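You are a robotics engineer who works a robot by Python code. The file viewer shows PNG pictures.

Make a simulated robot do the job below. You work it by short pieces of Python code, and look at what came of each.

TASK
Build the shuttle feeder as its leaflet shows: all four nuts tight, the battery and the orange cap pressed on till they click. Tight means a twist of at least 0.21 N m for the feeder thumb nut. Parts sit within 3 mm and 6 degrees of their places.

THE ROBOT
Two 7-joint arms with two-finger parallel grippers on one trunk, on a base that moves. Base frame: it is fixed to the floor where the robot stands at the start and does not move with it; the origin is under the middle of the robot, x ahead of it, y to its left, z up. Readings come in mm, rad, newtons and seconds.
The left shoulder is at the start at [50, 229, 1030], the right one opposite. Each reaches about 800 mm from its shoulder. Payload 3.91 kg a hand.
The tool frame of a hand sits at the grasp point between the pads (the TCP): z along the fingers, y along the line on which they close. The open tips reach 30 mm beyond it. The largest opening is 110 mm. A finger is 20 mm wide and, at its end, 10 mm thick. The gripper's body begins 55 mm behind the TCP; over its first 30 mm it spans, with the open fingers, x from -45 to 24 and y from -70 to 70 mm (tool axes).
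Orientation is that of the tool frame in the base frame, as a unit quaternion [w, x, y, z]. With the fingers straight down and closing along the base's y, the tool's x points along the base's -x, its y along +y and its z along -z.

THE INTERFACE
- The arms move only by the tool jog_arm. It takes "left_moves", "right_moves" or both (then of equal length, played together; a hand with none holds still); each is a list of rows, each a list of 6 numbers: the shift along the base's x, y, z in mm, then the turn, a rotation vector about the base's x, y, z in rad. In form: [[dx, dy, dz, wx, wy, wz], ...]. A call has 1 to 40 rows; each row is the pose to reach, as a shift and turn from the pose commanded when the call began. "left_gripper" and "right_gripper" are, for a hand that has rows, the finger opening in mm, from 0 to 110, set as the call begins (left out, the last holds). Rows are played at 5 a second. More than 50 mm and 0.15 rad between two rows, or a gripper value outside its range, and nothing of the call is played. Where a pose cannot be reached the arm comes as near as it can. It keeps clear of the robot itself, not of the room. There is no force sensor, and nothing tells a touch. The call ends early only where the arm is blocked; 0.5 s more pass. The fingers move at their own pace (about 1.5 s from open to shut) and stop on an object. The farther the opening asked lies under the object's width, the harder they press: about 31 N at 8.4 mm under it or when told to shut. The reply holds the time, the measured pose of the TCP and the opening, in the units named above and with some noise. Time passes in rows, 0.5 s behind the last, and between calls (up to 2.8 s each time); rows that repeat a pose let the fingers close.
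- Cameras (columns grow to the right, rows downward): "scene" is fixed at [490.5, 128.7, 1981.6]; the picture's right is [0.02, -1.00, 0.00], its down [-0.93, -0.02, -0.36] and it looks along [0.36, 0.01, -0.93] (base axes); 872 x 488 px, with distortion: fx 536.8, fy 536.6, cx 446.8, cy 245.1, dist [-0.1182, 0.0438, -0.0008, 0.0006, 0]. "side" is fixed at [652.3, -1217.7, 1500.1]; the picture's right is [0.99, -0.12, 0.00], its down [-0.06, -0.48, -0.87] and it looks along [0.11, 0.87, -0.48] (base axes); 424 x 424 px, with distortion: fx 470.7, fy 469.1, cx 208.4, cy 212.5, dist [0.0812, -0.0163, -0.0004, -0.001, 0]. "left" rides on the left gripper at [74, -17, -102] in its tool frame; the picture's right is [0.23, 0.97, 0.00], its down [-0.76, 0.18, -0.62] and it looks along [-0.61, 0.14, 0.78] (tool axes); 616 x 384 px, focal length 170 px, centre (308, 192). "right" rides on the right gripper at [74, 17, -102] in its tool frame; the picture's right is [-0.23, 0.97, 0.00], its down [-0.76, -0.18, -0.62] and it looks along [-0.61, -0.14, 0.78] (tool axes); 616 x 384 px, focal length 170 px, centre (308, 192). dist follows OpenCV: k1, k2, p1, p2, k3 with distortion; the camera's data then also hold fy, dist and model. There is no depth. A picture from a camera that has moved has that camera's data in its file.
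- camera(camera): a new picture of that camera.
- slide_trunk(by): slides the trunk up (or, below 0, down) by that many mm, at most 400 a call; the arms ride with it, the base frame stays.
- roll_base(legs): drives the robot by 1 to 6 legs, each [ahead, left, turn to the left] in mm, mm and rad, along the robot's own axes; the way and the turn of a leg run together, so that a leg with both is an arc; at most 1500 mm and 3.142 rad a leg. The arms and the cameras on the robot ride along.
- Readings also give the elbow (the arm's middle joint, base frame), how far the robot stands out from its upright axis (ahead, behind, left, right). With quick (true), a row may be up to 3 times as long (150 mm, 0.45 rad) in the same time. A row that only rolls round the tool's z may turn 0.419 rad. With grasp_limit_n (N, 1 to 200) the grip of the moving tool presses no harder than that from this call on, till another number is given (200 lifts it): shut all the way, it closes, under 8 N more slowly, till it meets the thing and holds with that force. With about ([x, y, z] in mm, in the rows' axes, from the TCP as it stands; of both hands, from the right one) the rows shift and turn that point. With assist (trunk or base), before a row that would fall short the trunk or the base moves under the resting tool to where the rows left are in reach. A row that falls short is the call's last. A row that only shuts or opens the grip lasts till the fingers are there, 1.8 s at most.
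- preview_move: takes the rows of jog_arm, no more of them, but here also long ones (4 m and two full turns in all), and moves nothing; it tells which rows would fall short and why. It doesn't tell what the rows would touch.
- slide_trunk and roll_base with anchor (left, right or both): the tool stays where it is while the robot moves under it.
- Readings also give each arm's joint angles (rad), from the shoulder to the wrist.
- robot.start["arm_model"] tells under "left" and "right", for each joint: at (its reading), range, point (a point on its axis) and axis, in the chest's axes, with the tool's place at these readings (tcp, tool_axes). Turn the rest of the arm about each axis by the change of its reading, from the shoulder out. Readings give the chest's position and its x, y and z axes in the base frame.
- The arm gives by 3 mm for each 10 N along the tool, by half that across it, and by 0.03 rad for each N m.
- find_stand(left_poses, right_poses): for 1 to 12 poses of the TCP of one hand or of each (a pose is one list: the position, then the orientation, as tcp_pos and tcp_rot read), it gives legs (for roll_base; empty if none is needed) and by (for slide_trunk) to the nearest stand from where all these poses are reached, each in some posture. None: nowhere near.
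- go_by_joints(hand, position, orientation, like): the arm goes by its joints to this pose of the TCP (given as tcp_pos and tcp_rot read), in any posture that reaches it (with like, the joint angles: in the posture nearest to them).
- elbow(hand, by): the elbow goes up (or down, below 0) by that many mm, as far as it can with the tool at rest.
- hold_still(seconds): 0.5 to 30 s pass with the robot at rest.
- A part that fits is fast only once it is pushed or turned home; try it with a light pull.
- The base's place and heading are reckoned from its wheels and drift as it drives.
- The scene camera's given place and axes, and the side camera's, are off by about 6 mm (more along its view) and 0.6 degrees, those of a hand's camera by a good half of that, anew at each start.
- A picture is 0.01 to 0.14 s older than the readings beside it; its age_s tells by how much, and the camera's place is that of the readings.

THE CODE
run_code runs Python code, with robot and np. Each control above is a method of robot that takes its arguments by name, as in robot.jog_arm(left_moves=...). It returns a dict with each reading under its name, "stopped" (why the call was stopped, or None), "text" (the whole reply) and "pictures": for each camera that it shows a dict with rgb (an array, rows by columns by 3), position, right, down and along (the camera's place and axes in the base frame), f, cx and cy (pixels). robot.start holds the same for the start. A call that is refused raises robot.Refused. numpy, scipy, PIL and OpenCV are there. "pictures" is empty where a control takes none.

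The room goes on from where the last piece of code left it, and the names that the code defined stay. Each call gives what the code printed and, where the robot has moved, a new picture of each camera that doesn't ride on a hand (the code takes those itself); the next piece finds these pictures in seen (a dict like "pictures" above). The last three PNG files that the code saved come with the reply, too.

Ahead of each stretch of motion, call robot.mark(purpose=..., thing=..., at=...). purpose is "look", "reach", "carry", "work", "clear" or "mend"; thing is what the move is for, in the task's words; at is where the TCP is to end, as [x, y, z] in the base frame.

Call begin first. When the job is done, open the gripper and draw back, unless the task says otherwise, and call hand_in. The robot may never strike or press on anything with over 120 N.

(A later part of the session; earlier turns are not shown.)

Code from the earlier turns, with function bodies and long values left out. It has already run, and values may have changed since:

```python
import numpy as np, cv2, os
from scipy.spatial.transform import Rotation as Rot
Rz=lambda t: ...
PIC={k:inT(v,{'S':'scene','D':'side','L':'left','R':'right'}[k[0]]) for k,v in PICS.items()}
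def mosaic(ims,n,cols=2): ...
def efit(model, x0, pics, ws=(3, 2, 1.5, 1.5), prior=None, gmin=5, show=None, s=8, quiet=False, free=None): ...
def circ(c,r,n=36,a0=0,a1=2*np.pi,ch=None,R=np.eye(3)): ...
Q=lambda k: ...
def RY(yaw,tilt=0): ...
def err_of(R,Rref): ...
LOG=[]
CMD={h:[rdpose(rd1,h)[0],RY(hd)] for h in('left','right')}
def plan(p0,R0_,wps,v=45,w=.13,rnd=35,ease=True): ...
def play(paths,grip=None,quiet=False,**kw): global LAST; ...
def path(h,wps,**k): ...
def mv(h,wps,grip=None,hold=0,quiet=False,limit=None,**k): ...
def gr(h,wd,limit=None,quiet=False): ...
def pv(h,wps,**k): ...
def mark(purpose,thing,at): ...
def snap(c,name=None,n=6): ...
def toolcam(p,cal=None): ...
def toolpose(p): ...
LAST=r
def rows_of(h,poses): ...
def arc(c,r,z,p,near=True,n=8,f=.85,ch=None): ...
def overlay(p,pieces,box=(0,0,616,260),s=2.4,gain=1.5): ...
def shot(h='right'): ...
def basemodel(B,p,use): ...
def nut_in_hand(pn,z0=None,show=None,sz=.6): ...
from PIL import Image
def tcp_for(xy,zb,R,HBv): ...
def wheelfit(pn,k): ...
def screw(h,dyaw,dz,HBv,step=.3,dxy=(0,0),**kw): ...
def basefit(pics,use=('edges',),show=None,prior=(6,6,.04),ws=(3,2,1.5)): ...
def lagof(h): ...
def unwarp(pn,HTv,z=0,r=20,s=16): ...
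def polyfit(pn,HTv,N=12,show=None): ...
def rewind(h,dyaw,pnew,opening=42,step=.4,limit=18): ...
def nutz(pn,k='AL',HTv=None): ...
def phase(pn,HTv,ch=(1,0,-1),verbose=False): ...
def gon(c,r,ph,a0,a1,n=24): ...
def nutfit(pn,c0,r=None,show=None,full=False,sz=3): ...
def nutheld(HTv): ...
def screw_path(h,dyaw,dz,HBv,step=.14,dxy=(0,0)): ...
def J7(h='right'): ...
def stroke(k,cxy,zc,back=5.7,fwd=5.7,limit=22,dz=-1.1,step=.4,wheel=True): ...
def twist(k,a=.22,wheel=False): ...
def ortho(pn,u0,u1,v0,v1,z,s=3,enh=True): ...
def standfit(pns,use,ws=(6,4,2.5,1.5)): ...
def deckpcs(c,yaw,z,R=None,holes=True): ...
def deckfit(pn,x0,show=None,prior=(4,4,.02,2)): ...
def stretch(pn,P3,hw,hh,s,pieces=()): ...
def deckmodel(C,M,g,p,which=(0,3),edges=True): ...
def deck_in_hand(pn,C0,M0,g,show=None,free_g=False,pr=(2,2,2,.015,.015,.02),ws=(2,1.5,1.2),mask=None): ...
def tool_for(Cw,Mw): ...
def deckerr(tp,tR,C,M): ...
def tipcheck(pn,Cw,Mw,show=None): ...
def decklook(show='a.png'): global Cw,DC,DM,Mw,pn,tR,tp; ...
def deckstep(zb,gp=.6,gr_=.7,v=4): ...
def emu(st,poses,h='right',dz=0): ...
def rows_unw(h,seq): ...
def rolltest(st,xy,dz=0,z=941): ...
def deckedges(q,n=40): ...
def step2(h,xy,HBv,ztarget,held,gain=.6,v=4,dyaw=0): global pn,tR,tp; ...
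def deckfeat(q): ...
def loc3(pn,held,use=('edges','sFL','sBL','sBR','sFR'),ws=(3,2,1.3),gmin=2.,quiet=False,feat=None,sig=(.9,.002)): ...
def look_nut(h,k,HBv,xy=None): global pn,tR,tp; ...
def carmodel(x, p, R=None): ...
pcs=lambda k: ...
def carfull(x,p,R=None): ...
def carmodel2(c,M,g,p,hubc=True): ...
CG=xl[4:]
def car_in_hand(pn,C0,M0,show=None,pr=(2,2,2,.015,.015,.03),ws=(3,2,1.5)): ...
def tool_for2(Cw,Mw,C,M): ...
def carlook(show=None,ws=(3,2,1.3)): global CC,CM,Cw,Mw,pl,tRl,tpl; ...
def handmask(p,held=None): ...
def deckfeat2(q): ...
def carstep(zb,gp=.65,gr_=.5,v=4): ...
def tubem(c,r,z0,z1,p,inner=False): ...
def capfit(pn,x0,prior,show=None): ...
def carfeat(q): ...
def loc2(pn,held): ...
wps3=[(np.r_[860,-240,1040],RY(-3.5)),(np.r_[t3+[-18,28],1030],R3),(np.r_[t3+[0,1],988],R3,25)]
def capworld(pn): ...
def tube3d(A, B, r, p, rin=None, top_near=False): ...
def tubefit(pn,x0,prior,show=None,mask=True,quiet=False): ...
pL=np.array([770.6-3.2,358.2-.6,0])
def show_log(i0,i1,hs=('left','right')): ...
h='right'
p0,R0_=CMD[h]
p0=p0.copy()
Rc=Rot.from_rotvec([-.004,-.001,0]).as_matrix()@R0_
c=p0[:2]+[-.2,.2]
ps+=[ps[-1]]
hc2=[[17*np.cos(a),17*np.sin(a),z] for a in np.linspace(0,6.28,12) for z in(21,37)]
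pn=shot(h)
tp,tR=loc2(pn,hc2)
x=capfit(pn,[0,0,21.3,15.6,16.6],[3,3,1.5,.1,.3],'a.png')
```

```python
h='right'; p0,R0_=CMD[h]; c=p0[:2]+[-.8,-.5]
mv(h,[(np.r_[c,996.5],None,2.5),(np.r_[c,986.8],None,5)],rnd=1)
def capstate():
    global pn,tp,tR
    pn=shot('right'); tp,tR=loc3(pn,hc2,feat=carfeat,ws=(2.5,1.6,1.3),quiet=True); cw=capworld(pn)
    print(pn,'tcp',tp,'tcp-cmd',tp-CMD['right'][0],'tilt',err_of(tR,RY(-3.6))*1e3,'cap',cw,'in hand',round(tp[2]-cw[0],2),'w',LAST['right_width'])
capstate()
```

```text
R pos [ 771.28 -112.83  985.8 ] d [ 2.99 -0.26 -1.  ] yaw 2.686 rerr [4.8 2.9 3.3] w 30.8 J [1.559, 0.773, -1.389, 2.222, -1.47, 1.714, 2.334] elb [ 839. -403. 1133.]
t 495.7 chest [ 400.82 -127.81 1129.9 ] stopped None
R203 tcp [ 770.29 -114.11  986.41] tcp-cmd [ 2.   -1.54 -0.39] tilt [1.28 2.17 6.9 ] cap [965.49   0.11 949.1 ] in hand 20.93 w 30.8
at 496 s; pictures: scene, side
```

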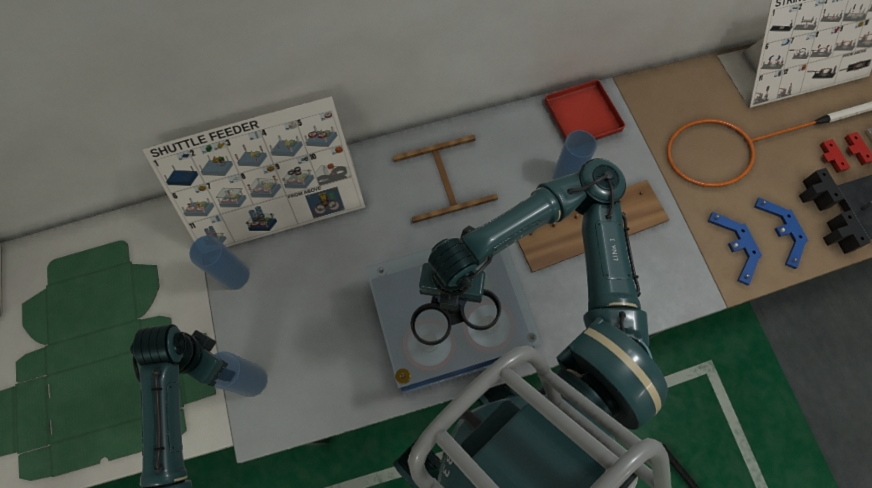

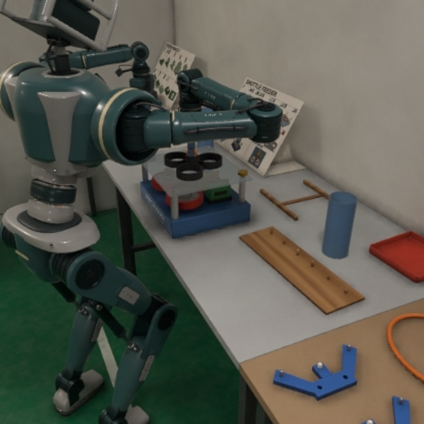

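```python
h='right'; p0,R0_=CMD[h]; c=p0[:2].copy()
mark('work','orange cap',[c[0],c[1],985])
mv(h,[(np.r_[c,979.5],None,3.5)])
capstate()
```

```text
R pos [ 768.79 -113.71  985.4 ] d [ 0.5  -1.14  5.9 ] yaw 2.689 rerr [ 3.2 -0.8  5.4] w 30.8 J [1.555, 0.773, -1.391, 2.22, -1.477, 1.712, 2.332] elb [ 839. -404. 1130.]
t 496.6 chest [ 398.95 -127.73 1130.3 ] stopped None
R204 tcp [ 770.64 -114.34  985.03] tcp-cmd [ 2.35 -1.77  5.53] tilt [2.62 0.24 5.83] cap [963.35   0.22 946.68] in hand 21.68 w 30.8
at 497 s; pictures: scene, side
```

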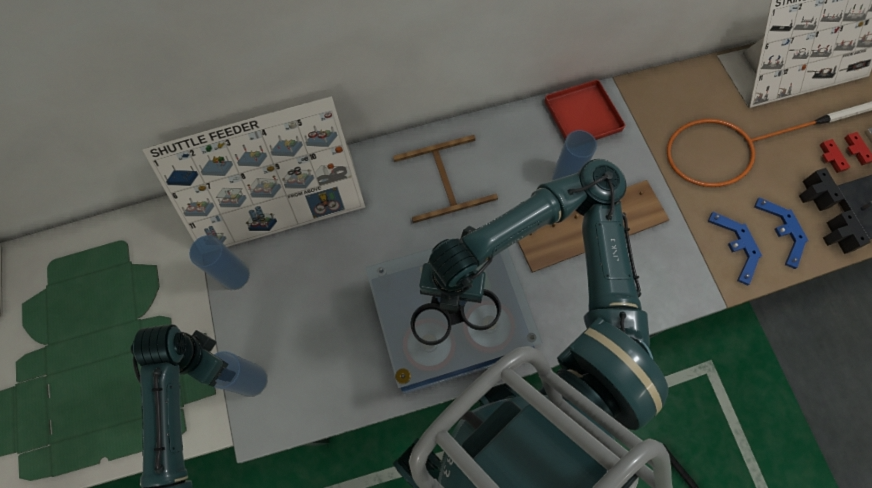

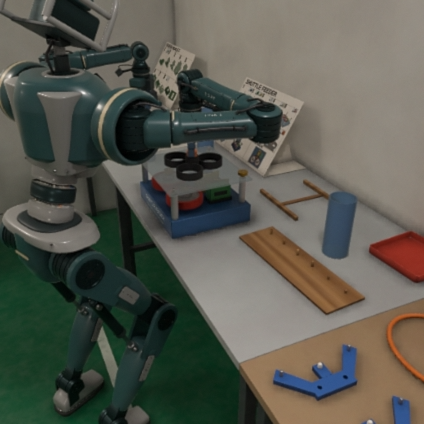

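```python
h='right'; p0,R0_=CMD[h]; c=p0[:2].copy()
play({h:[(np.r_[c,983.5],R0_),(np.r_[c,986.],R0_)]},quiet=True)
play({h:[(np.r_[c,986.2],R0_),(np.r_[c,986.6],R0_),(np.r_[c,987.4],R0_),(np.r_[c,988.2],R0_),(np.r_[c,988.7],R0_)]},{h:0},grasp_limit_n=2.5)
capstate()
```

```text
R pos [ 768.79 -113.39  985.2 ] d [ 0.5  -0.82 -3.5 ] yaw 2.684 rerr [-4.9  0.3  1.3] w 31.7 J [1.559, 0.766, -1.393, 2.22, -1.471, 1.719, 2.339] elb [ 840. -402. 1133.]
t 498.3 chest [ 401.24 -128.78 1129.3 ] stopped None
R205 tcp [ 770.57 -114.05  984.84] tcp-cmd [ 2.28 -1.48 -3.86] tilt [-6.11  0.34  5.1 ] cap [963.4    0.29 946.72] in hand 21.43 w 31.7
at 498 s; pictures: scene, side
```

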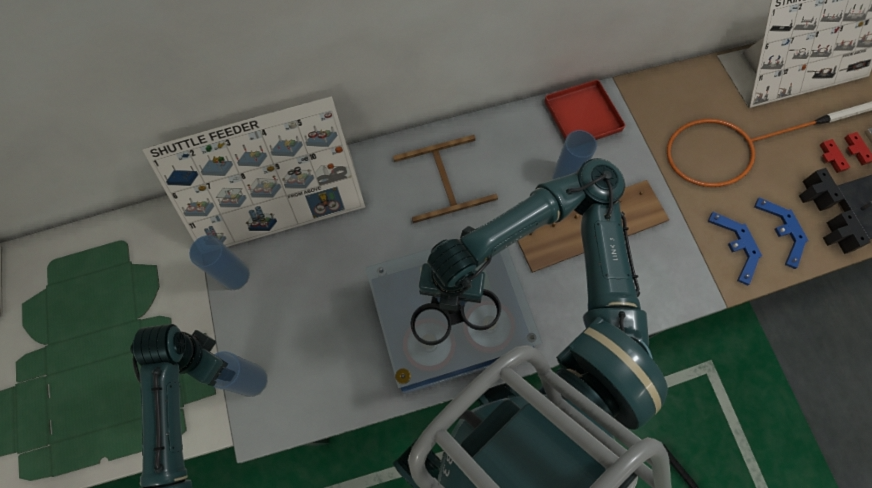

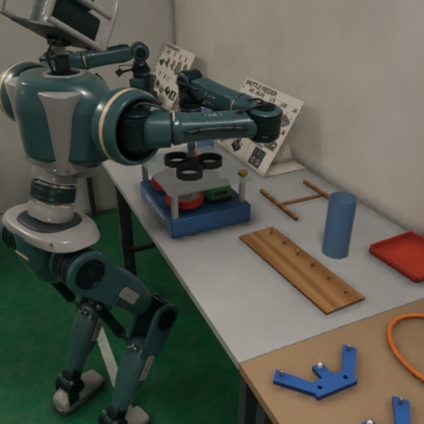

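```python
p0,R0_=CMD['right']; p0=p0.copy()
mark('clear','orange cap',p0+[0,0,30])
play({'right':[(p0-[0,0,1.2],R0_)]},{'right':42},grasp_limit_n=200)
assert LAST['right_width']>38
pr=path('right',[(CMD['right'][0]+[1,-2,40],None,25)]+wps3)
pl_=path('left',[(np.r_[pL[:2],972],None,8),(np.r_[pL[:2],896],None,24)])
pl_=[tuple(CMD['left'])]*(max(0,len(pr)-len(pl_)))+pl_
mark('reach','tube',np.r_[pL[:2],896])
play({'right':pr,'left':pl_},{'right':92,'left':92})
pl2=shot('left'); pr3=shot('right')
x=tubefit(pl2,[0,0,-32,0,0,36,165],[4,4,3,4,4,.5,6],'a.png'); t0,R0_=toolpose(PIC[pl2]); print('top',t0+R0_@x[:3],'bottom',t0+R0_@[x[3],x[4],x[2]+x[6]])
x=tubefit(pr3,[0,0,58,0,0,36,165],[6,6,3,6,6,.5,6],'b.png'); t0,R0_=toolpose(PIC[pr3]); print('top',t0+R0_@x[:3],'bottom',t0+R0_@[x[3],x[4],x[2]+x[6]])
```

```text
R pos [ 767.78 -113.91  984.5 ] d [-0.51 -1.34 -3.  ] yaw 2.686 rerr [ 3.2 -0.8  3.3] w 41.5 J [1.559, 0.771, -1.388, 2.225, -1.473, 1.714, 2.339] elb [ 842. -403. 1132.]
t 499.1 chest [ 400.89 -128.57 1129.5 ] stopped None
R pos [1037.72 -503.63  986.  ] d [ 2.37 -0.22 -2.  ] yaw 2.987 rerr [-1.9  0.5  3.6] w 92.1 J [1.438, 1.346, -1.241, 1.161, -1.681, 1.745, 0.38] elb [ 741. -551. 1128.]
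L pos [772.44 357.87 896.3 ] d [5.04 0.27 0.3 ] yaw -0.802 rerr [-2.3  3.8 -1.9] w 92.2 J [1.447, 0.812, -1.527, 1.4, 1.497, -1.511, -0.635] elb [ 474.  390. 1109.]
t 502.6 chest [ 402.07 -126.85 1133.7 ] stopped None
fit [0.422, 0.03, -31.041, 1.692, 0.451, 36.07, 163.017] sd [0.96 0.22 1.1  0.93 0.23 0.44 2.46] n 74 med px 0.08
top [771.37 358.27 926.41] bottom [770.7  358.66 763.39]
fit [-2.995, 1.442, 62.299, -1.308, 0.817, 35.82, 156.54] sd [1.19 0.28 2.54 1.18 0.31 0.55 3.51] n 107 med px 0.11
top [1034.15 -504.74  925.15] bottom [1035.15 -504.47  768.6 ]
at 503 s; pictures: scene, side, a.png, b.png
```

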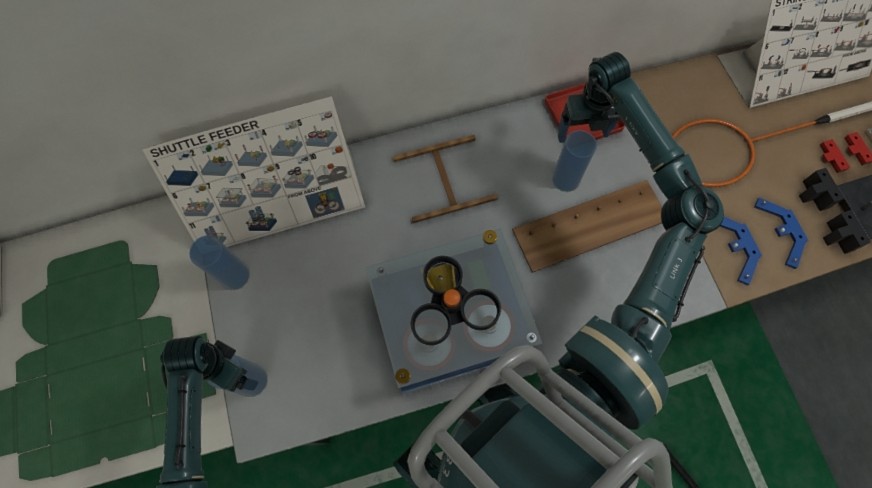

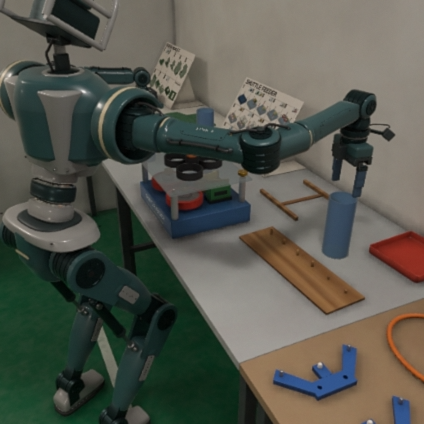

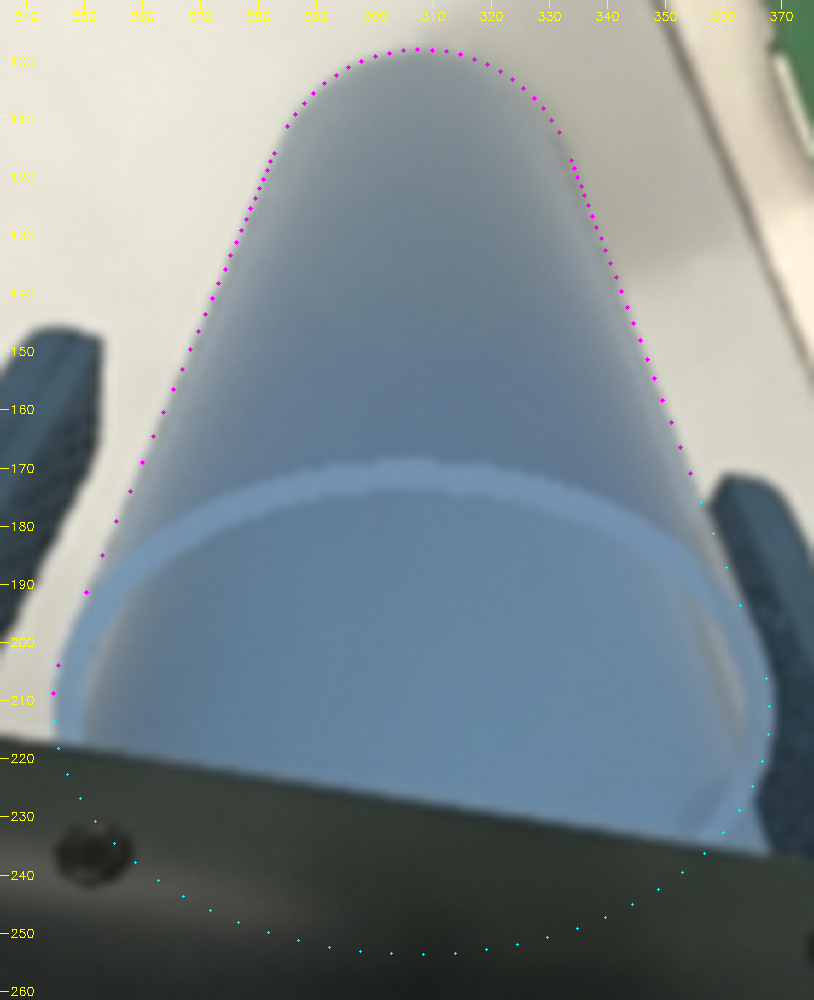

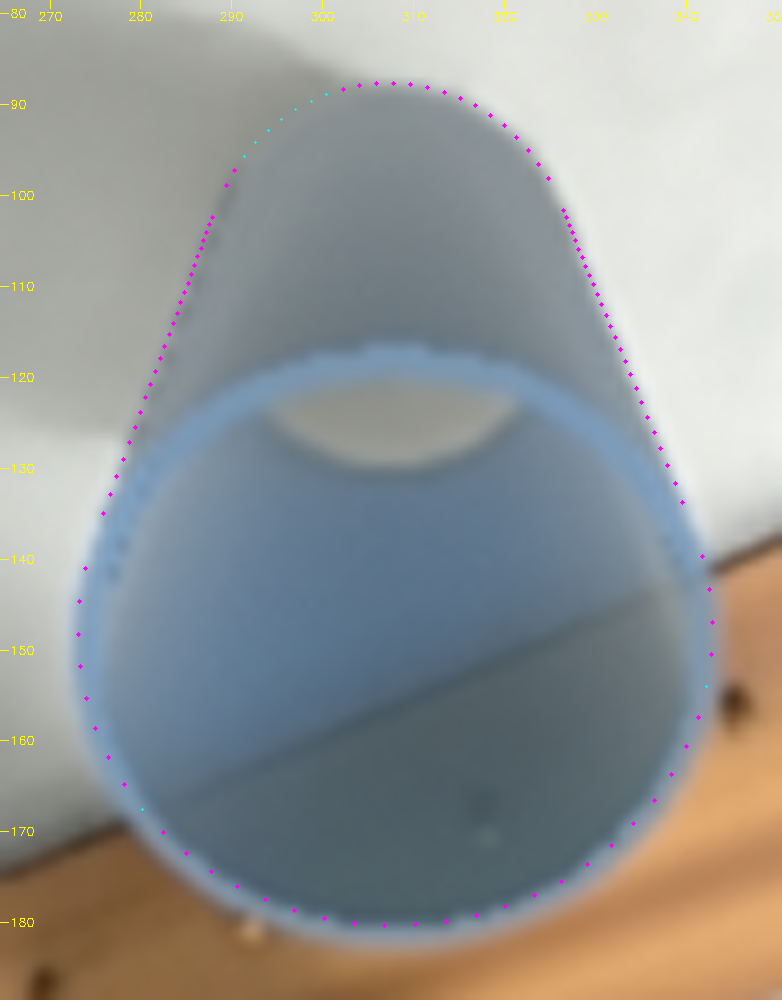

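```python
h='left'
gr(h,0,22)
pl3=shot(h); x=tubefit(pl3,[0,0,-31,0,0,36,169],[4,4,1.5,4,4,.1,.5]); t0,R0_=toolpose(PIC[pl3]); print('top',t0+R0_@x[:3],'bottom',t0+R0_@[x[3],x[4],x[2]+x[6]],'tilt',err_of(R0_,RY(-.8))*1e3)
RFL=np.array([740.5,-61.7]); p0=CMD[h][0].copy()
wps=[(p0+[0,0,50],None,25),(np.r_[p0[0]-8,p0[1]-60,1085],None),(np.r_[RFL+[0,70],1118],None),(np.r_[RFL+[-3,2],1116],None,30),(np.r_[RFL+[-3,2],1092],None,15)]
pv(h,wps,rnd=60)
```

```text
L pos [772.44 357.87 896.6 ] d [5.04 0.27 0.6 ] yaw -0.802 rerr [-1.7  1.1 -1.9] w 72.0 J [1.449, 0.812, -1.527, 1.401, 1.497, -1.511, -0.635] elb [ 470.  386. 1109.]
t 504.1 chest [ 402.07 -126.85 1133.7 ] stopped None
fit [0.758, 0.168, -35.949, 1.651, 0.251, 36.02, 168.935] sd [0.45 0.26 1.78 0.33 0.13 0.1  0.51] n 58 med px 0.07
top [771.17 358.61 931.55] bottom [770.7  358.59 762.62] tilt [-4.24 -0.54 -1.86]
every row is in reach
at 504 s; pictures: scene, side
```

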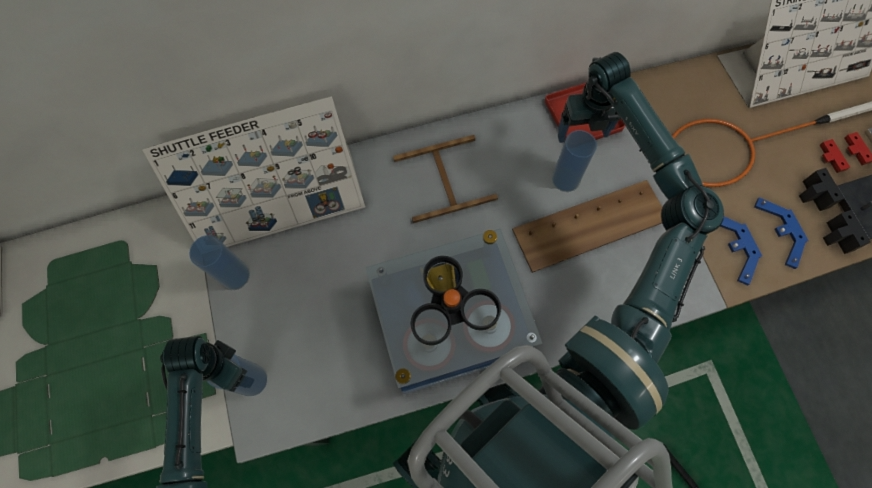

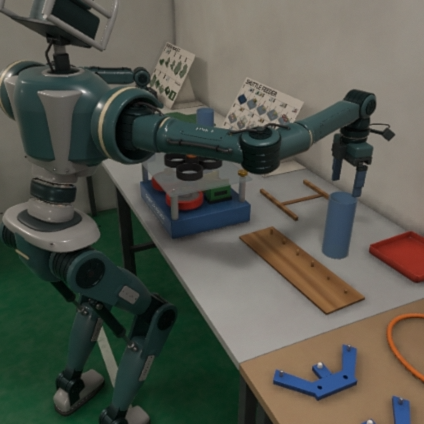

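```python
def carscene(name,show=None,rings=(0,1,2)):
    snap('scene',name); q=Q(name)
    def m(x,p):
        o=carmodel2([x[0],x[1],908.3],Rz(x[2]),CG,p,False); return [o[2*i+j] for i in rings for j in (0,1)]
    return efit(m,[770.3,-113.5,0],[q],ws=(3,2,1.5),prior=[3,3,.1],show=show)
xs=carscene('sG','a.png')
q=Q('sF'); print(PIC['sF']['rd']['time'])
mark('carry','tube',np.r_[RFL,1046.5])
mv('left',wps,rnd=60,hold=1)
pn=shot('left')
Image.fromarray(overlay(Q(pn),carmodel2([770.3,-113.5,908.3],Rz(-.005),CG,Q(pn),False),(200,50,420,220),4.6,1.6)).save('b.png')
```

```text
fit [770.029, -112.987, -0.005] sd [0.09 0.09 0.  ] n 178 med px 0.12
467.0
L pos [ 740.48  -58.93 1091.1 ] d [ 2.98  0.77 -0.9 ] yaw -0.800 rerr [-2.8 -0.6  0. ] w 72.0 J [1.929, 0.04, -1.44, 1.641, 1.941, -1.681, 0.422] elb [ 620.  213. 1243.]
t 507.9 chest [ 400.91 -127.52 1129.6 ] stopped None
at 508 s; pictures: scene, side, a.png, b.png
```

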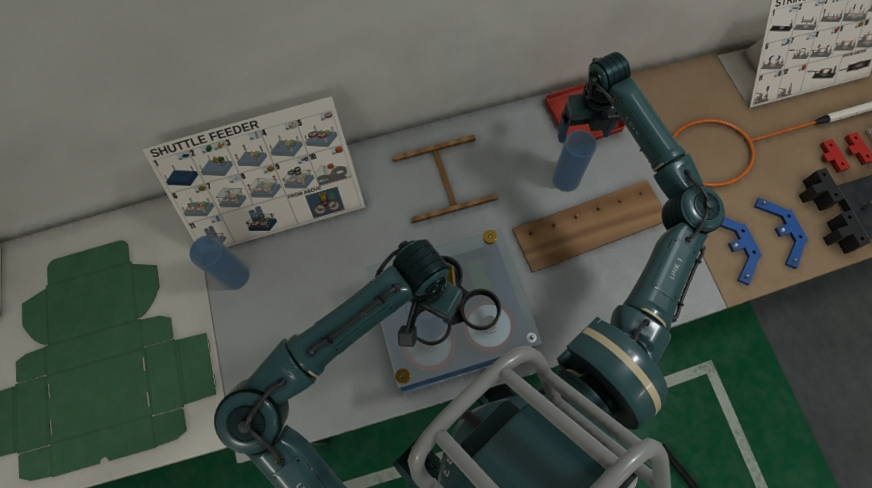

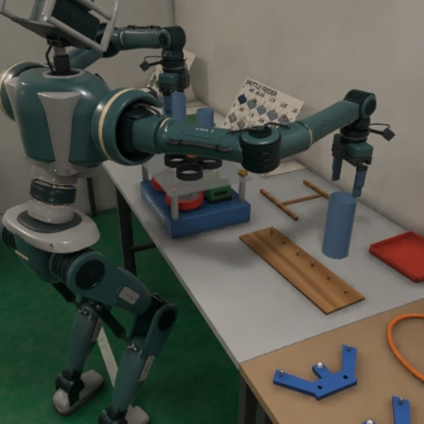

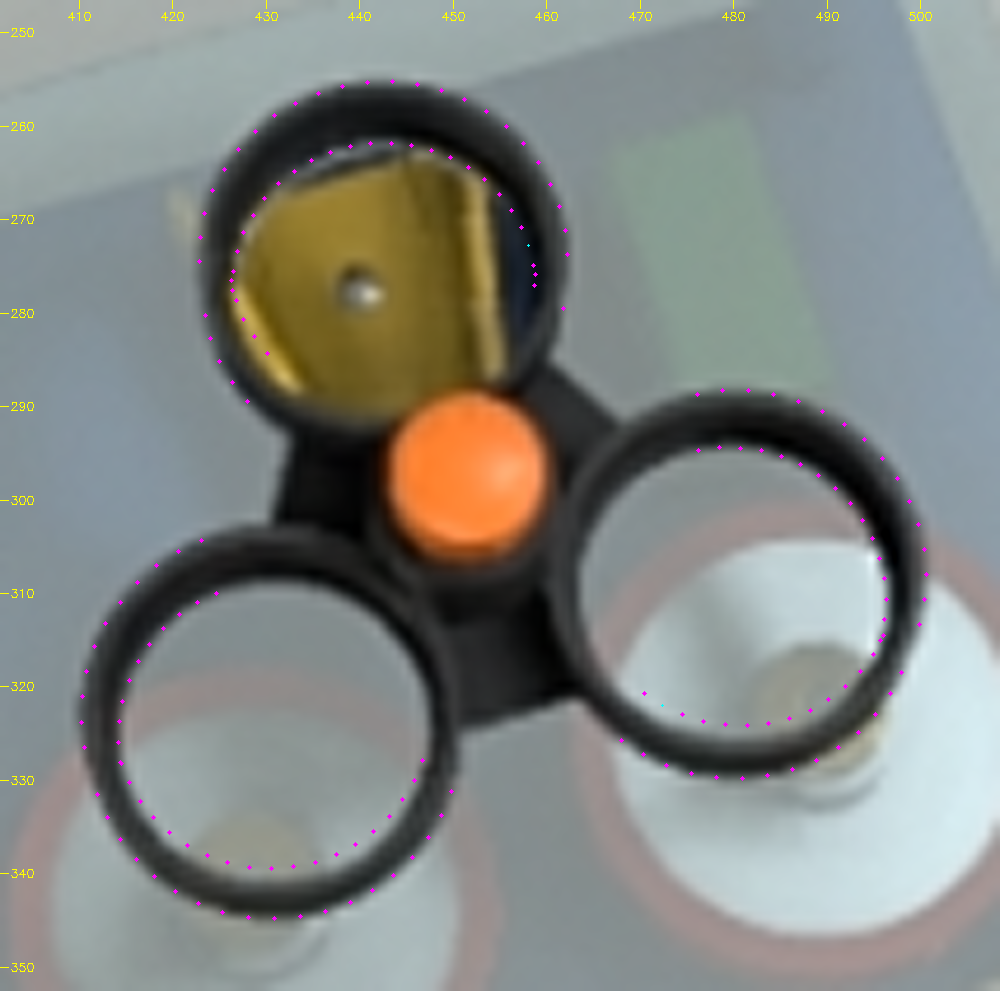

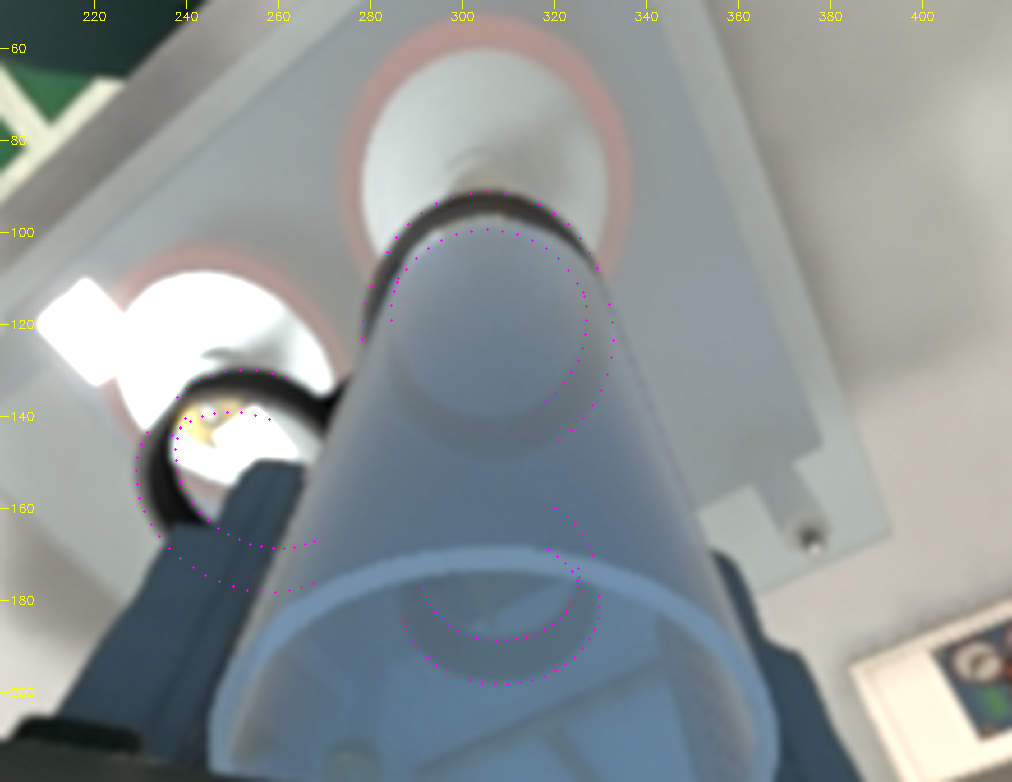

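```python
def tubeheld(zt=-31,zb=139,r=38.5): return [[r*np.cos(a),r*np.sin(a),z] for a in np.linspace(0,6.28,24) for z in(zt,zb)]
hT=tubeheld()
def botfit(pn,x0,zb,zt,show=None,prior=(3,3,3,3,1.)):
    tq=toolcam(PIC[pn]); tq['mask']=handmask(PIC[pn],None)
    return efit(lambda x,p:tube3d([x[0],x[1],zt],[x[2],x[3],zb],x[4],p),x0,[tq],ws=(2,1.5,1.3),prior=list(prior),show=show,gmin=2.5)
for k in (pl2,pl3):
    t0,R0_=toolpose(PIC[k]); print(k,'vertical in tool',R0_.T@[0,0,-170.])
    xb=botfit(k,[0,0,0,0,36.7],t0[2]-757,t0[2]-925.5)
tp,tR=loc2(pn,hT); print('tcp',tp,'tcp-cmd',tp-CMD['left'][0],'tilt',err_of(tR,RY(-.8))*1e3)
q=Q(pn); RC=lambda i,yaw=-.005,c=(770.4,-113.6):np.array(c)+60*np.array([np.cos(2*np.pi*i/3+yaw),np.sin(2*np.pi*i/3+yaw)])
print([RC(i) for i in range(3)])
HBt=np.array([xb[2],xb[3],138.5]); bot=tp+tR@HBt; print('bottom',bot,bot[:2]-RC(1))
pcs=[arc(RC(1),40.18,908.3,q,True,24,1.3),arc(RC(1),37.3,930.8,q,True,24,1.2),arc(bot[:2],xb[4],bot[2],q,True,24,1.)]
mosaic([stretch(pn,np.r_[RC(1)+[-20,20],920],34,24,14),stretch(pn,np.r_[RC(1)+[-20,20],920],34,24,14,pcs)],'a.png',1)
```

```text
L206 vertical in tool [  0.55   0.66 170.  ]
fit [-1.364, 0.486, -0.235, 0.852, 36.949] sd [0.56 0.13 0.26 0.12 0.21] n 74 med px 0.09
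L208 vertical in tool [  0.58   0.44 170.  ]
fit [-1.321, 0.645, -0.224, 0.689, 36.965] sd [0.78 0.32 0.28 0.13 0.23] n 59 med px 0.08
loc L209 own-mu [-1.35  1.66  0.67 -1.7  -3.17  4.77] sd [0.52 0.52 0.31] n 307 med 0.19
tcp [ 739.53  -56.18 1091.52] tcp-cmd [ 2.03  3.52 -0.48] tilt [-4.53 -3.06  3.65]
[array([ 830.4, -113.9]), array([740.66, -61.49]), array([ 740.14, -165.41])]
bottom [740.61 -56.49 953.02] [-0.05  5.  ]
at 508 s; pictures: a.png
```

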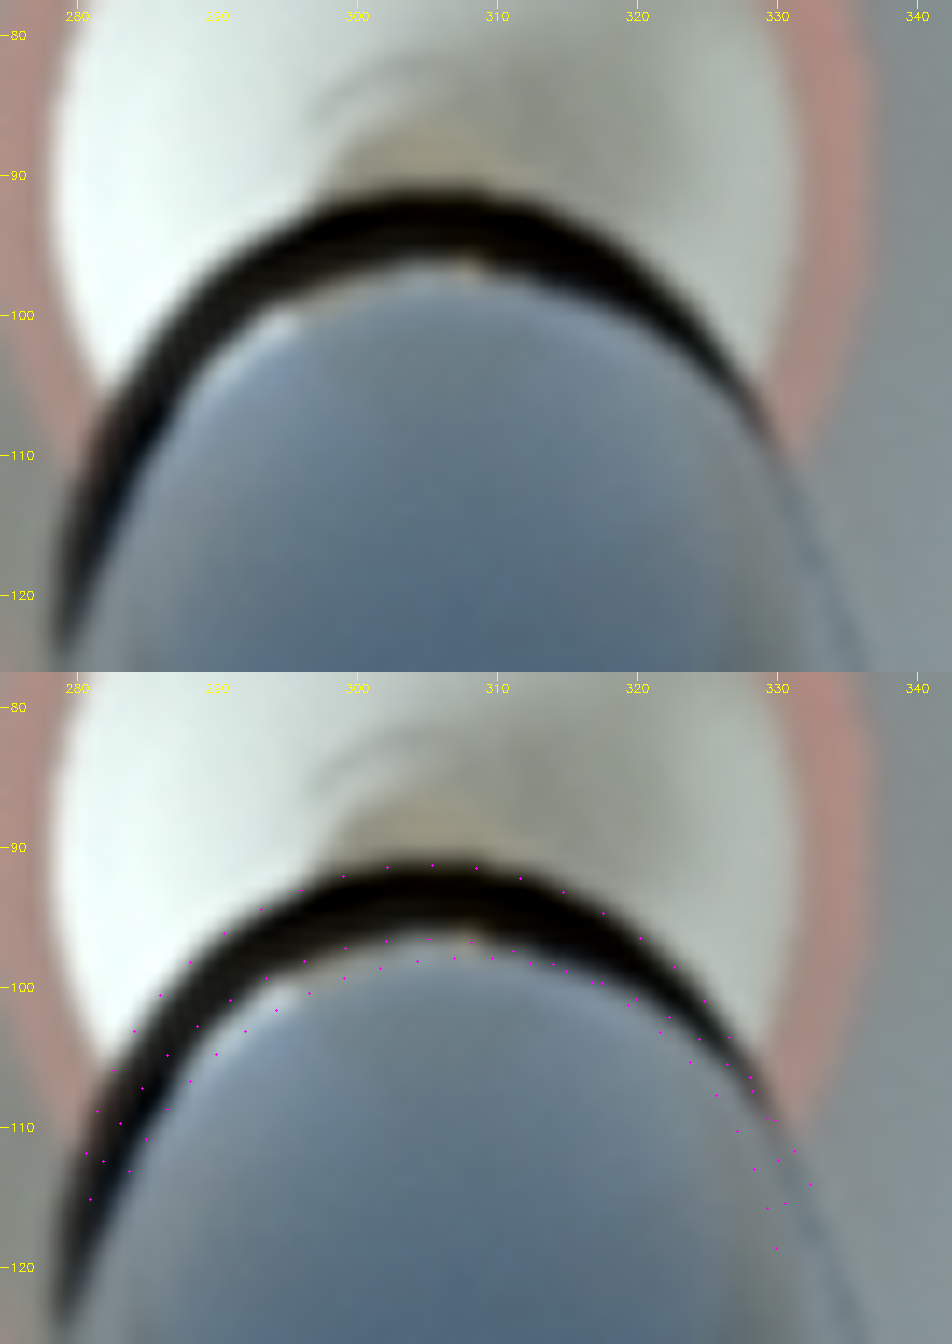

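```python
HBt=np.array([-.25,.75,138.5])
def tubeview(i,name='a.png',r=36.9):
    q=Q(pn); bot=tp+tR@HBt; d=q['position'][:2]-RC(i); d/=np.linalg.norm(d)
    pcs=[arc(RC(i),40.18,908.3,q,True,24,1.3),arc(RC(i),37.3,930.8,q,True,24,1.2),arc(bot[:2],r,bot[2],q,True,24,1.)]
    mosaic([stretch(pn,np.r_[RC(i)+d*25,920],36,24,13),stretch(pn,np.r_[RC(i)+d*25,920],36,24,13,pcs)],name,1)
bot=step2('left',RC(1),HBt,938.5,hT,gain=.85,v=5); print('tilt',err_of(tR,RY(-.8))*1e3); tubeview(1)
```

```text
L pos [ 741.63  -64.14 1076.8 ] d [ 4.14 -0.17 -0.68] yaw -0.802 rerr [-1.1 -1.7 -1.9] w 72.0 J [1.906, 0.023, -1.459, 1.648, 1.916, -1.656, 0.435] elb [ 624.  210. 1234.]
t 509.1 chest [ 400.79 -127.59 1129.6 ] stopped None
loc L210 own-mu [-1.    2.12  0.03 -2.87 -1.06  4.51] sd [0.42 0.51 0.27] n 314 med 0.23
bottom [741.62 -62.41 938.8 ] [ 0.96 -0.92] tcp-cmd [ 3.13  1.93 -0.18]
tilt [-5.1  -2.04  2.23]
at 509 s; pictures: scene, side, a.png
```

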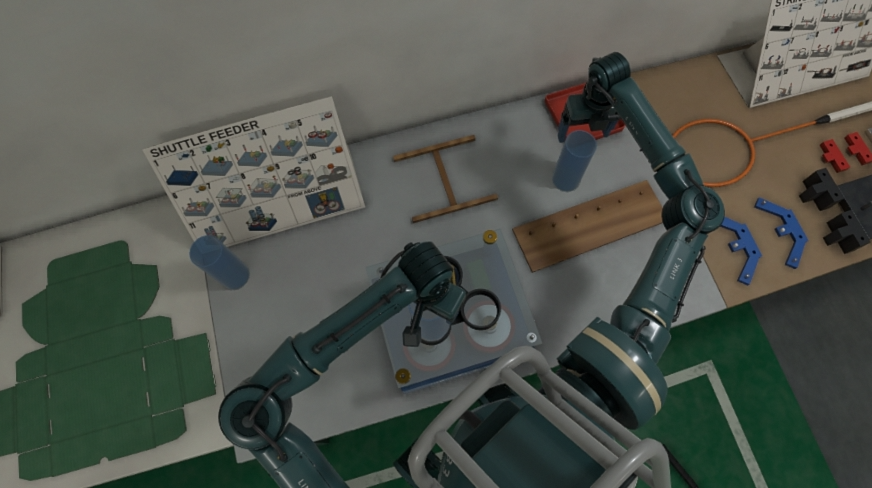

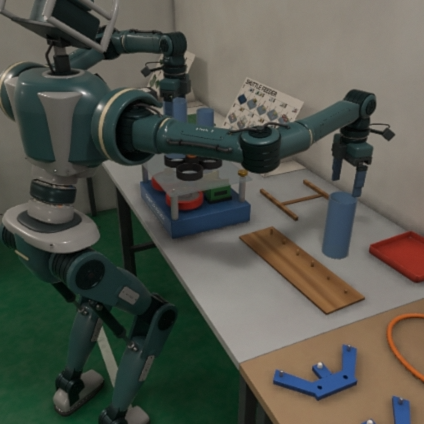

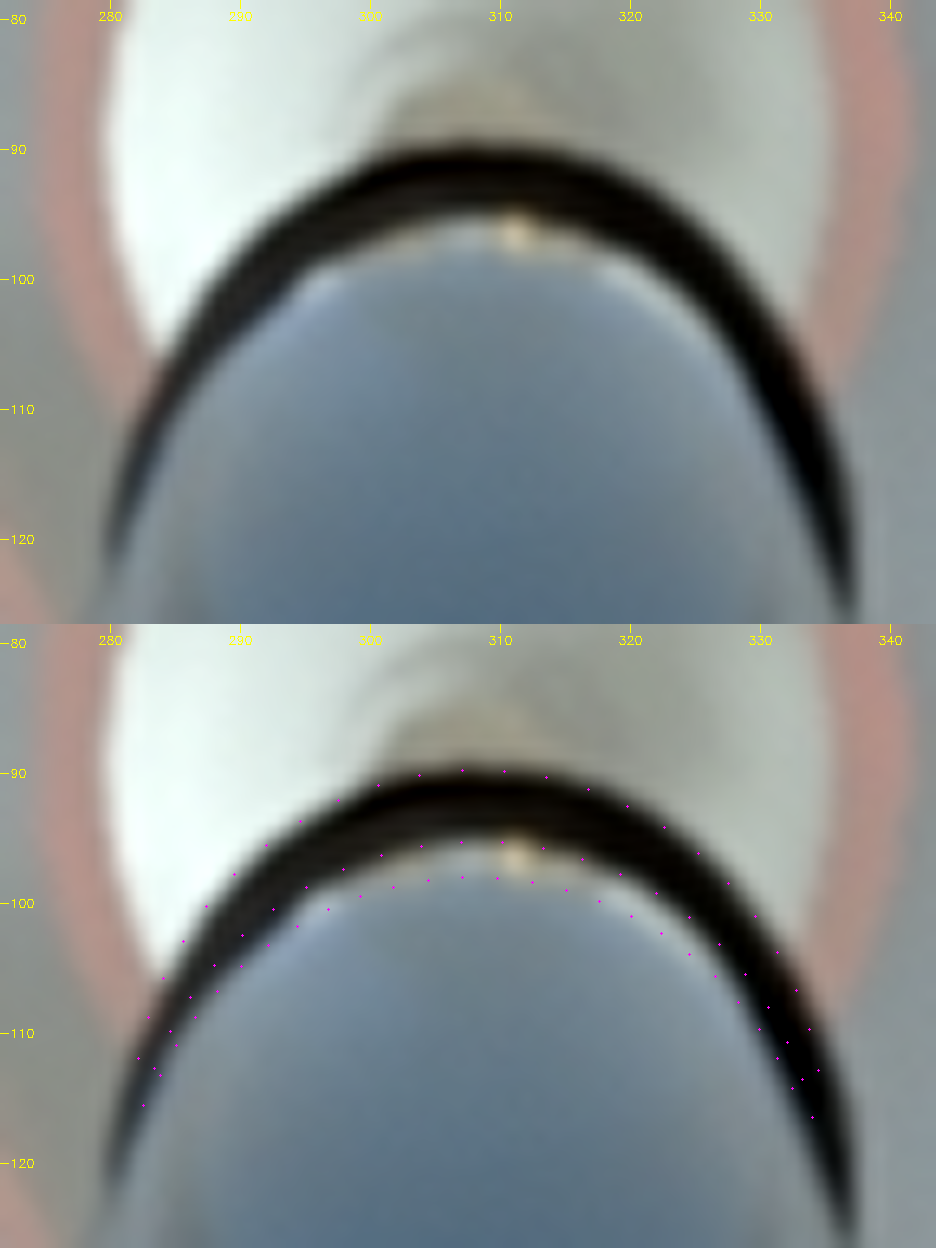

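```python
bot=step2('left',RC(1),HBt,932.5,hT,gain=.7,v=3); print('tilt',err_of(tR,RY(-.8))*1e3)
if np.linalg.norm(bot[:2]-RC(1))<.9:
    bot=step2('left',RC(1),HBt,926.5,hT,gain=.6,v=3); print('tilt',err_of(tR,RY(-.8))*1e3)
tubeview(1)
```

```text
L pos [ 740.71  -63.42 1070.8 ] d [ 3.89 -0.09 -0.38] yaw -0.802 rerr [ 0.   0.  -1.9] w 72.0 J [1.897, 0.028, -1.464, 1.66, 1.908, -1.649, 0.44] elb [ 626.  208. 1233.]
t 510.0 chest [ 400.88 -127.62 1129.6 ] stopped None
loc L211 own-mu [-1.28  2.18  1.02 -4.22 -2.19  5.07] sd [0.5  0.55 0.32] n 302 med 0.25
bottom [741.11 -61.48 933.9 ] [0.45 0.01] tcp-cmd [3.26 2.12 1.21]
tilt [-4.41 -2.29  3.04]
L pos [ 742.34  -61.95 1065.2 ] d [5.79 1.38 1.42] yaw -0.802 rerr [-1.1 -1.7 -1.9] w 72.0 J [1.883, 0.03, -1.475, 1.669, 1.894, -1.639, 0.442] elb [ 623.  211. 1228.]
t 511.3 chest [ 400.79 -127.59 1129.6 ] stopped None
loc L212 own-mu [-1.95  1.03 -0.18 -1.34 -1.86  5.21] sd [0.46 0.49 0.29] n 301 med 0.26
bottom [741.75 -61.03 926.06] [1.09 0.46] tcp-cmd [4.22 2.36 0.78]
tilt [-2.91 -1.93  3.16]
at 511 s; pictures: scene, side, a.png
```

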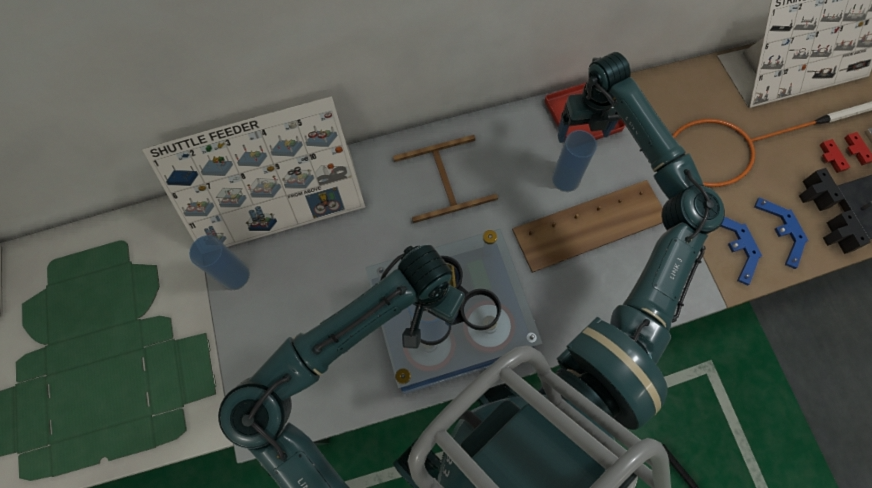

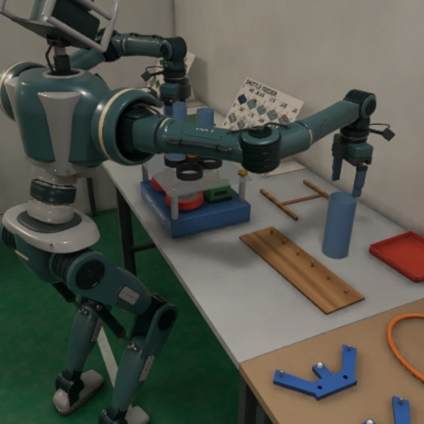

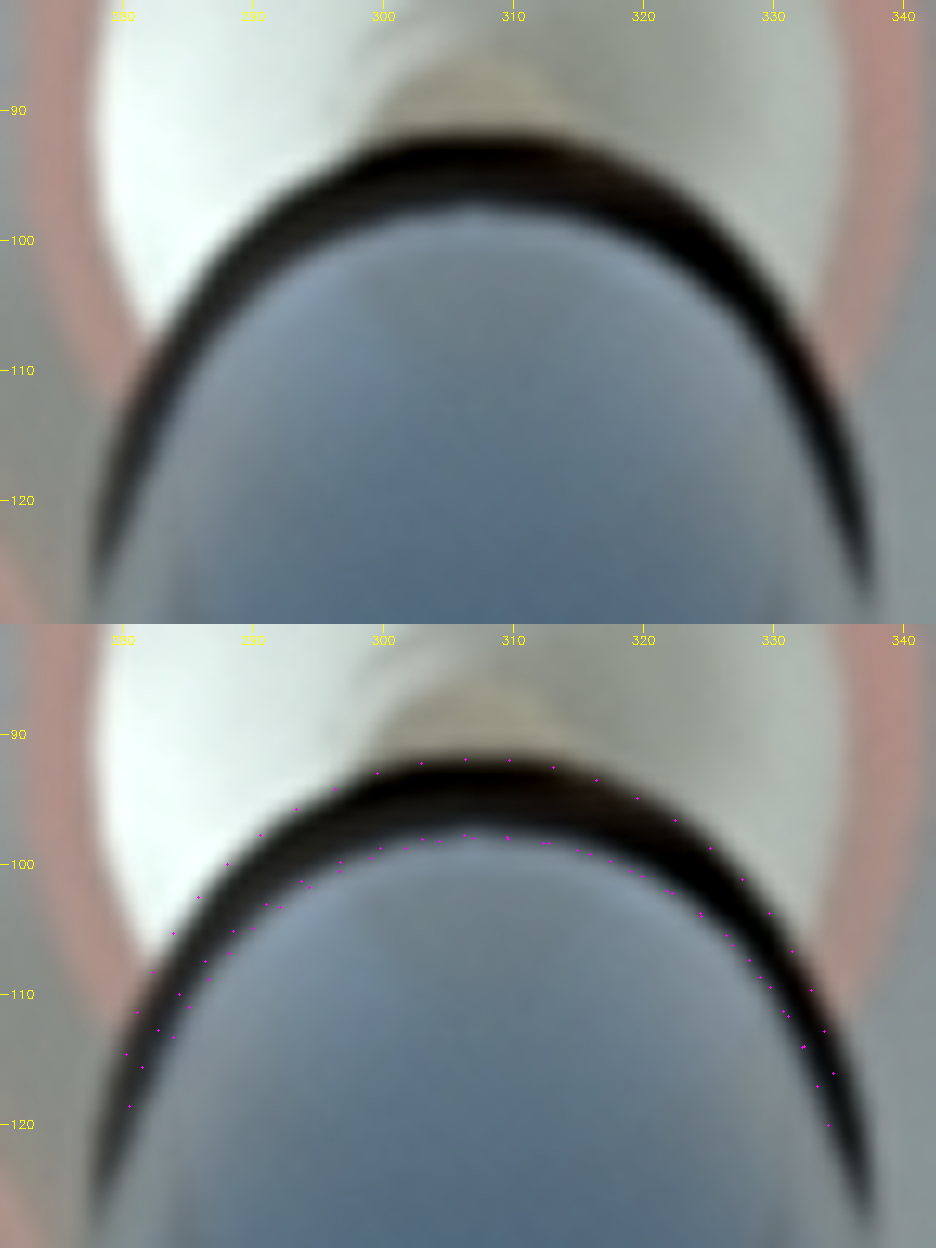

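```python
bot=step2('left',RC(1),HBt,907.5,hT,gain=.8,v=7); print('tilt',err_of(tR,RY(-.8))*1e3)
tubeview(1)
tq=toolcam(PIC[pn])
def rimfit(pn,zt0=-30,show=None):
    tq=toolcam(PIC[pn]); tq['mask']=handmask(PIC[pn],None); a0=np.arctan2(tq['position'][1],tq['position'][0])
    return efit(lambda x,p:[circ([x[0],x[1],x[2]],36.6,30,a0-1.1,a0+1.1),circ([x[0],x[1],x[2]],33.9,30,a0-1.1,a0+1.1)],[-.7,.6,zt0],[tq],ws=(1.8,1.5,1.3),prior=[.3,1,3],show=show,gmin=2.5)
for k in (pl3,'L209','L212',pn): rimfit(k)
```

```text
L pos [ 739.76  -63.43 1051.2 ] d [4.08 0.27 5.98] yaw -0.802 rerr [-1.1 -1.7 -1.9] w 72.0 J [1.869, 0.031, -1.503, 1.689, 1.878, -1.607, 0.45] elb [ 626.  216. 1227.]
t 512.4 chest [ 400.94 -127.43 1130.8 ] stopped None
loc L213 own-mu [-1.09  1.34  0.44 -0.72 -0.78  3.07] sd [0.4  0.46 0.3 ] n 293 med 0.26
bottom [740.56 -61.55 913.66] [-0.1  -0.06] tcp-cmd [3.84 2.16 6.93]
tilt [-2.56 -2.39  1.41]
fit [-0.5, 0.581, -29.747] sd [0.39 0.12 0.66] n 30 med px 0.1
fit [-0.555, 0.671, -29.773] sd [0.33 0.13 0.57] n 30 med px 0.13
fit [-0.52, 0.663, -29.809] sd [0.37 0.13 0.64] n 30 med px 0.13
fit [-0.494, 0.634, -29.865] sd [0.4  0.12 0.68] n 30 med px 0.11
at 512 s; pictures: scene, side, a.png
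```

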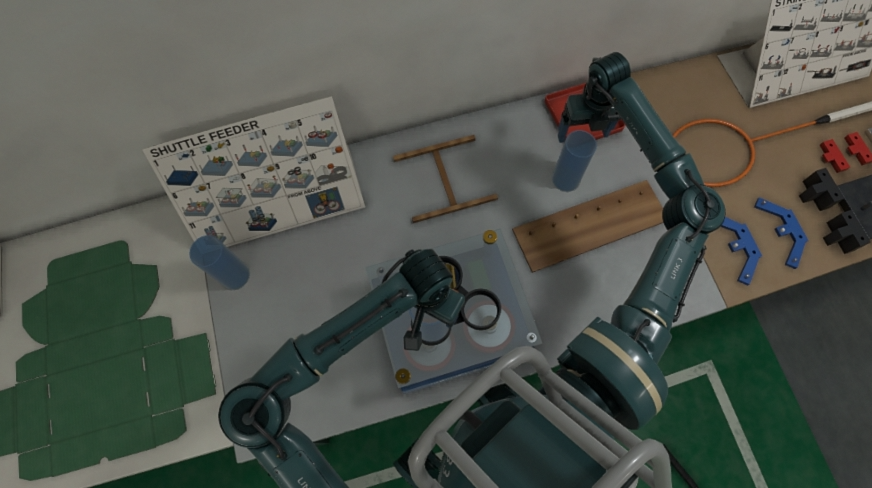

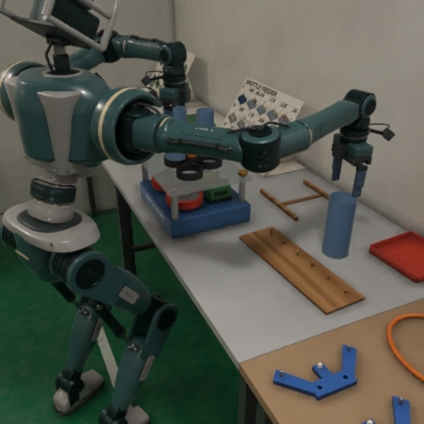

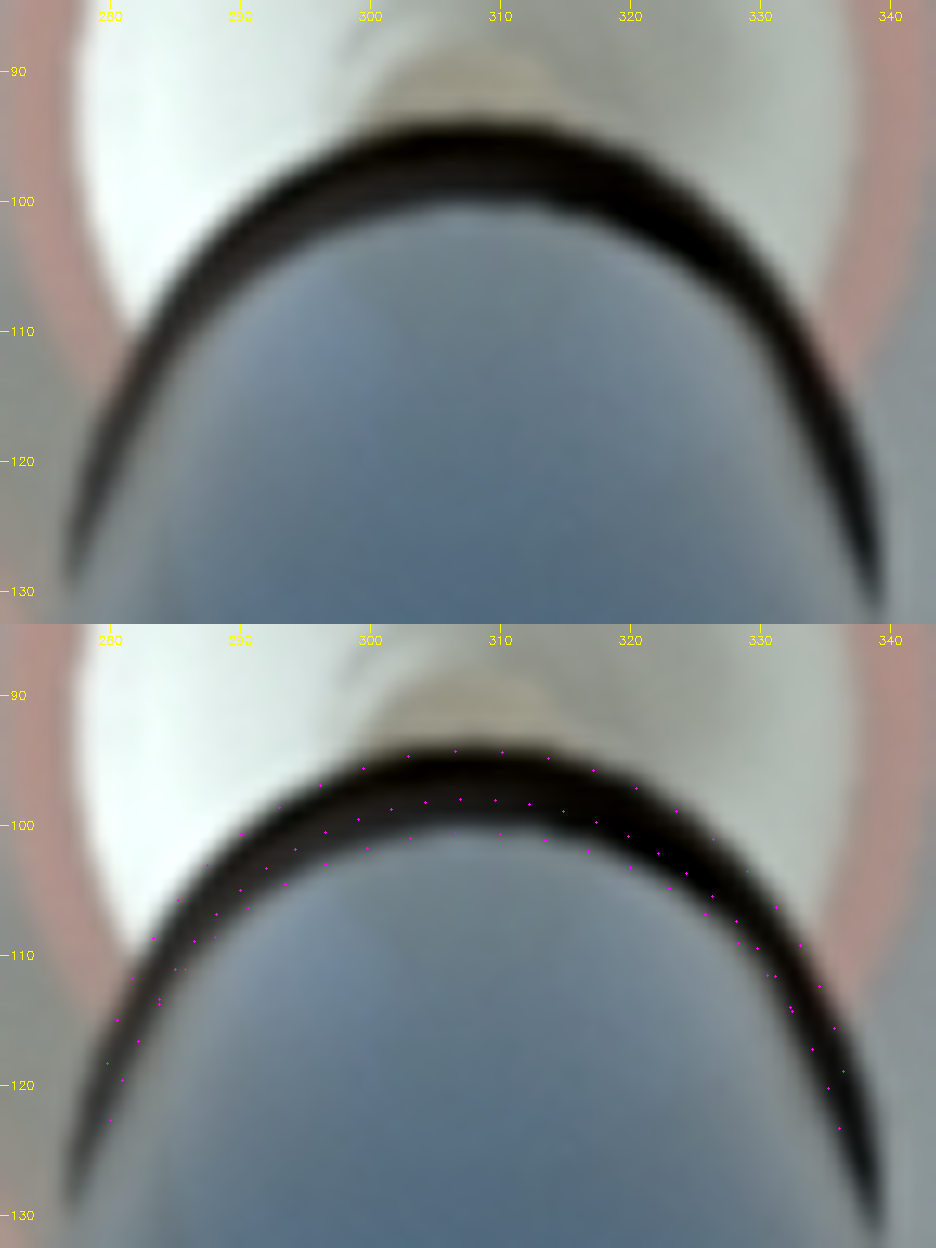

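```python
t0,R0_=toolpose(PIC[pr3]); xb=botfit(pr3,[-3.5,1.4,-3,1,36.9],t0[2]-757,t0[2]-925.3,prior=(3,3,3,3,.2))
A=t0+R0_@[xb[0],xb[1],t0[2]-925.3]; B=t0+R0_@[xb[2],xb[3],t0[2]-757]; print(A,B,'tcp-cmd',t0-CMD['right'][0])
c3=(A+B)[:2]/2-(t0-CMD['right'][0])[:2]
h='left'; p0,RL=CMD[h]; p0=p0.copy(); ex=RL[:,0]
pl_=[(p0+[0,0,6],RL)]*2
pl_+=plan(*pl_[-1],[(p0+[0,0,6]+ex*22+[0,0,30],None,22),(p0+ex*75+[0,0,62],None,40),(np.array([640,400,1060.]),RY(-1.45))],rnd=50)
pr=path('right',[(np.r_[c3,972],None,8),(np.r_[c3,897],None,24)])
pr=[tuple(CMD['right'])]*(len(pl_)-len(pr))+pr
print(c3,len(pl_),robot.preview_move(left_moves=rows_of('left',pl_),right_moves=rows_of('right',pr))['text'])
```

```text
fit [-5.463, 1.005, -3.654, 0.161, 36.896] sd [0.13 0.08 0.18 0.14 0.05] n 109 med px 0.09
[1031.78 -503.92  925.33] [1032.87 -503.47  757.02] tcp-cmd [ 2.29 -0.33 -0.57]
[1030.04 -503.36] 16 every row is in reach
at 512 s; pictures: scene, side
```

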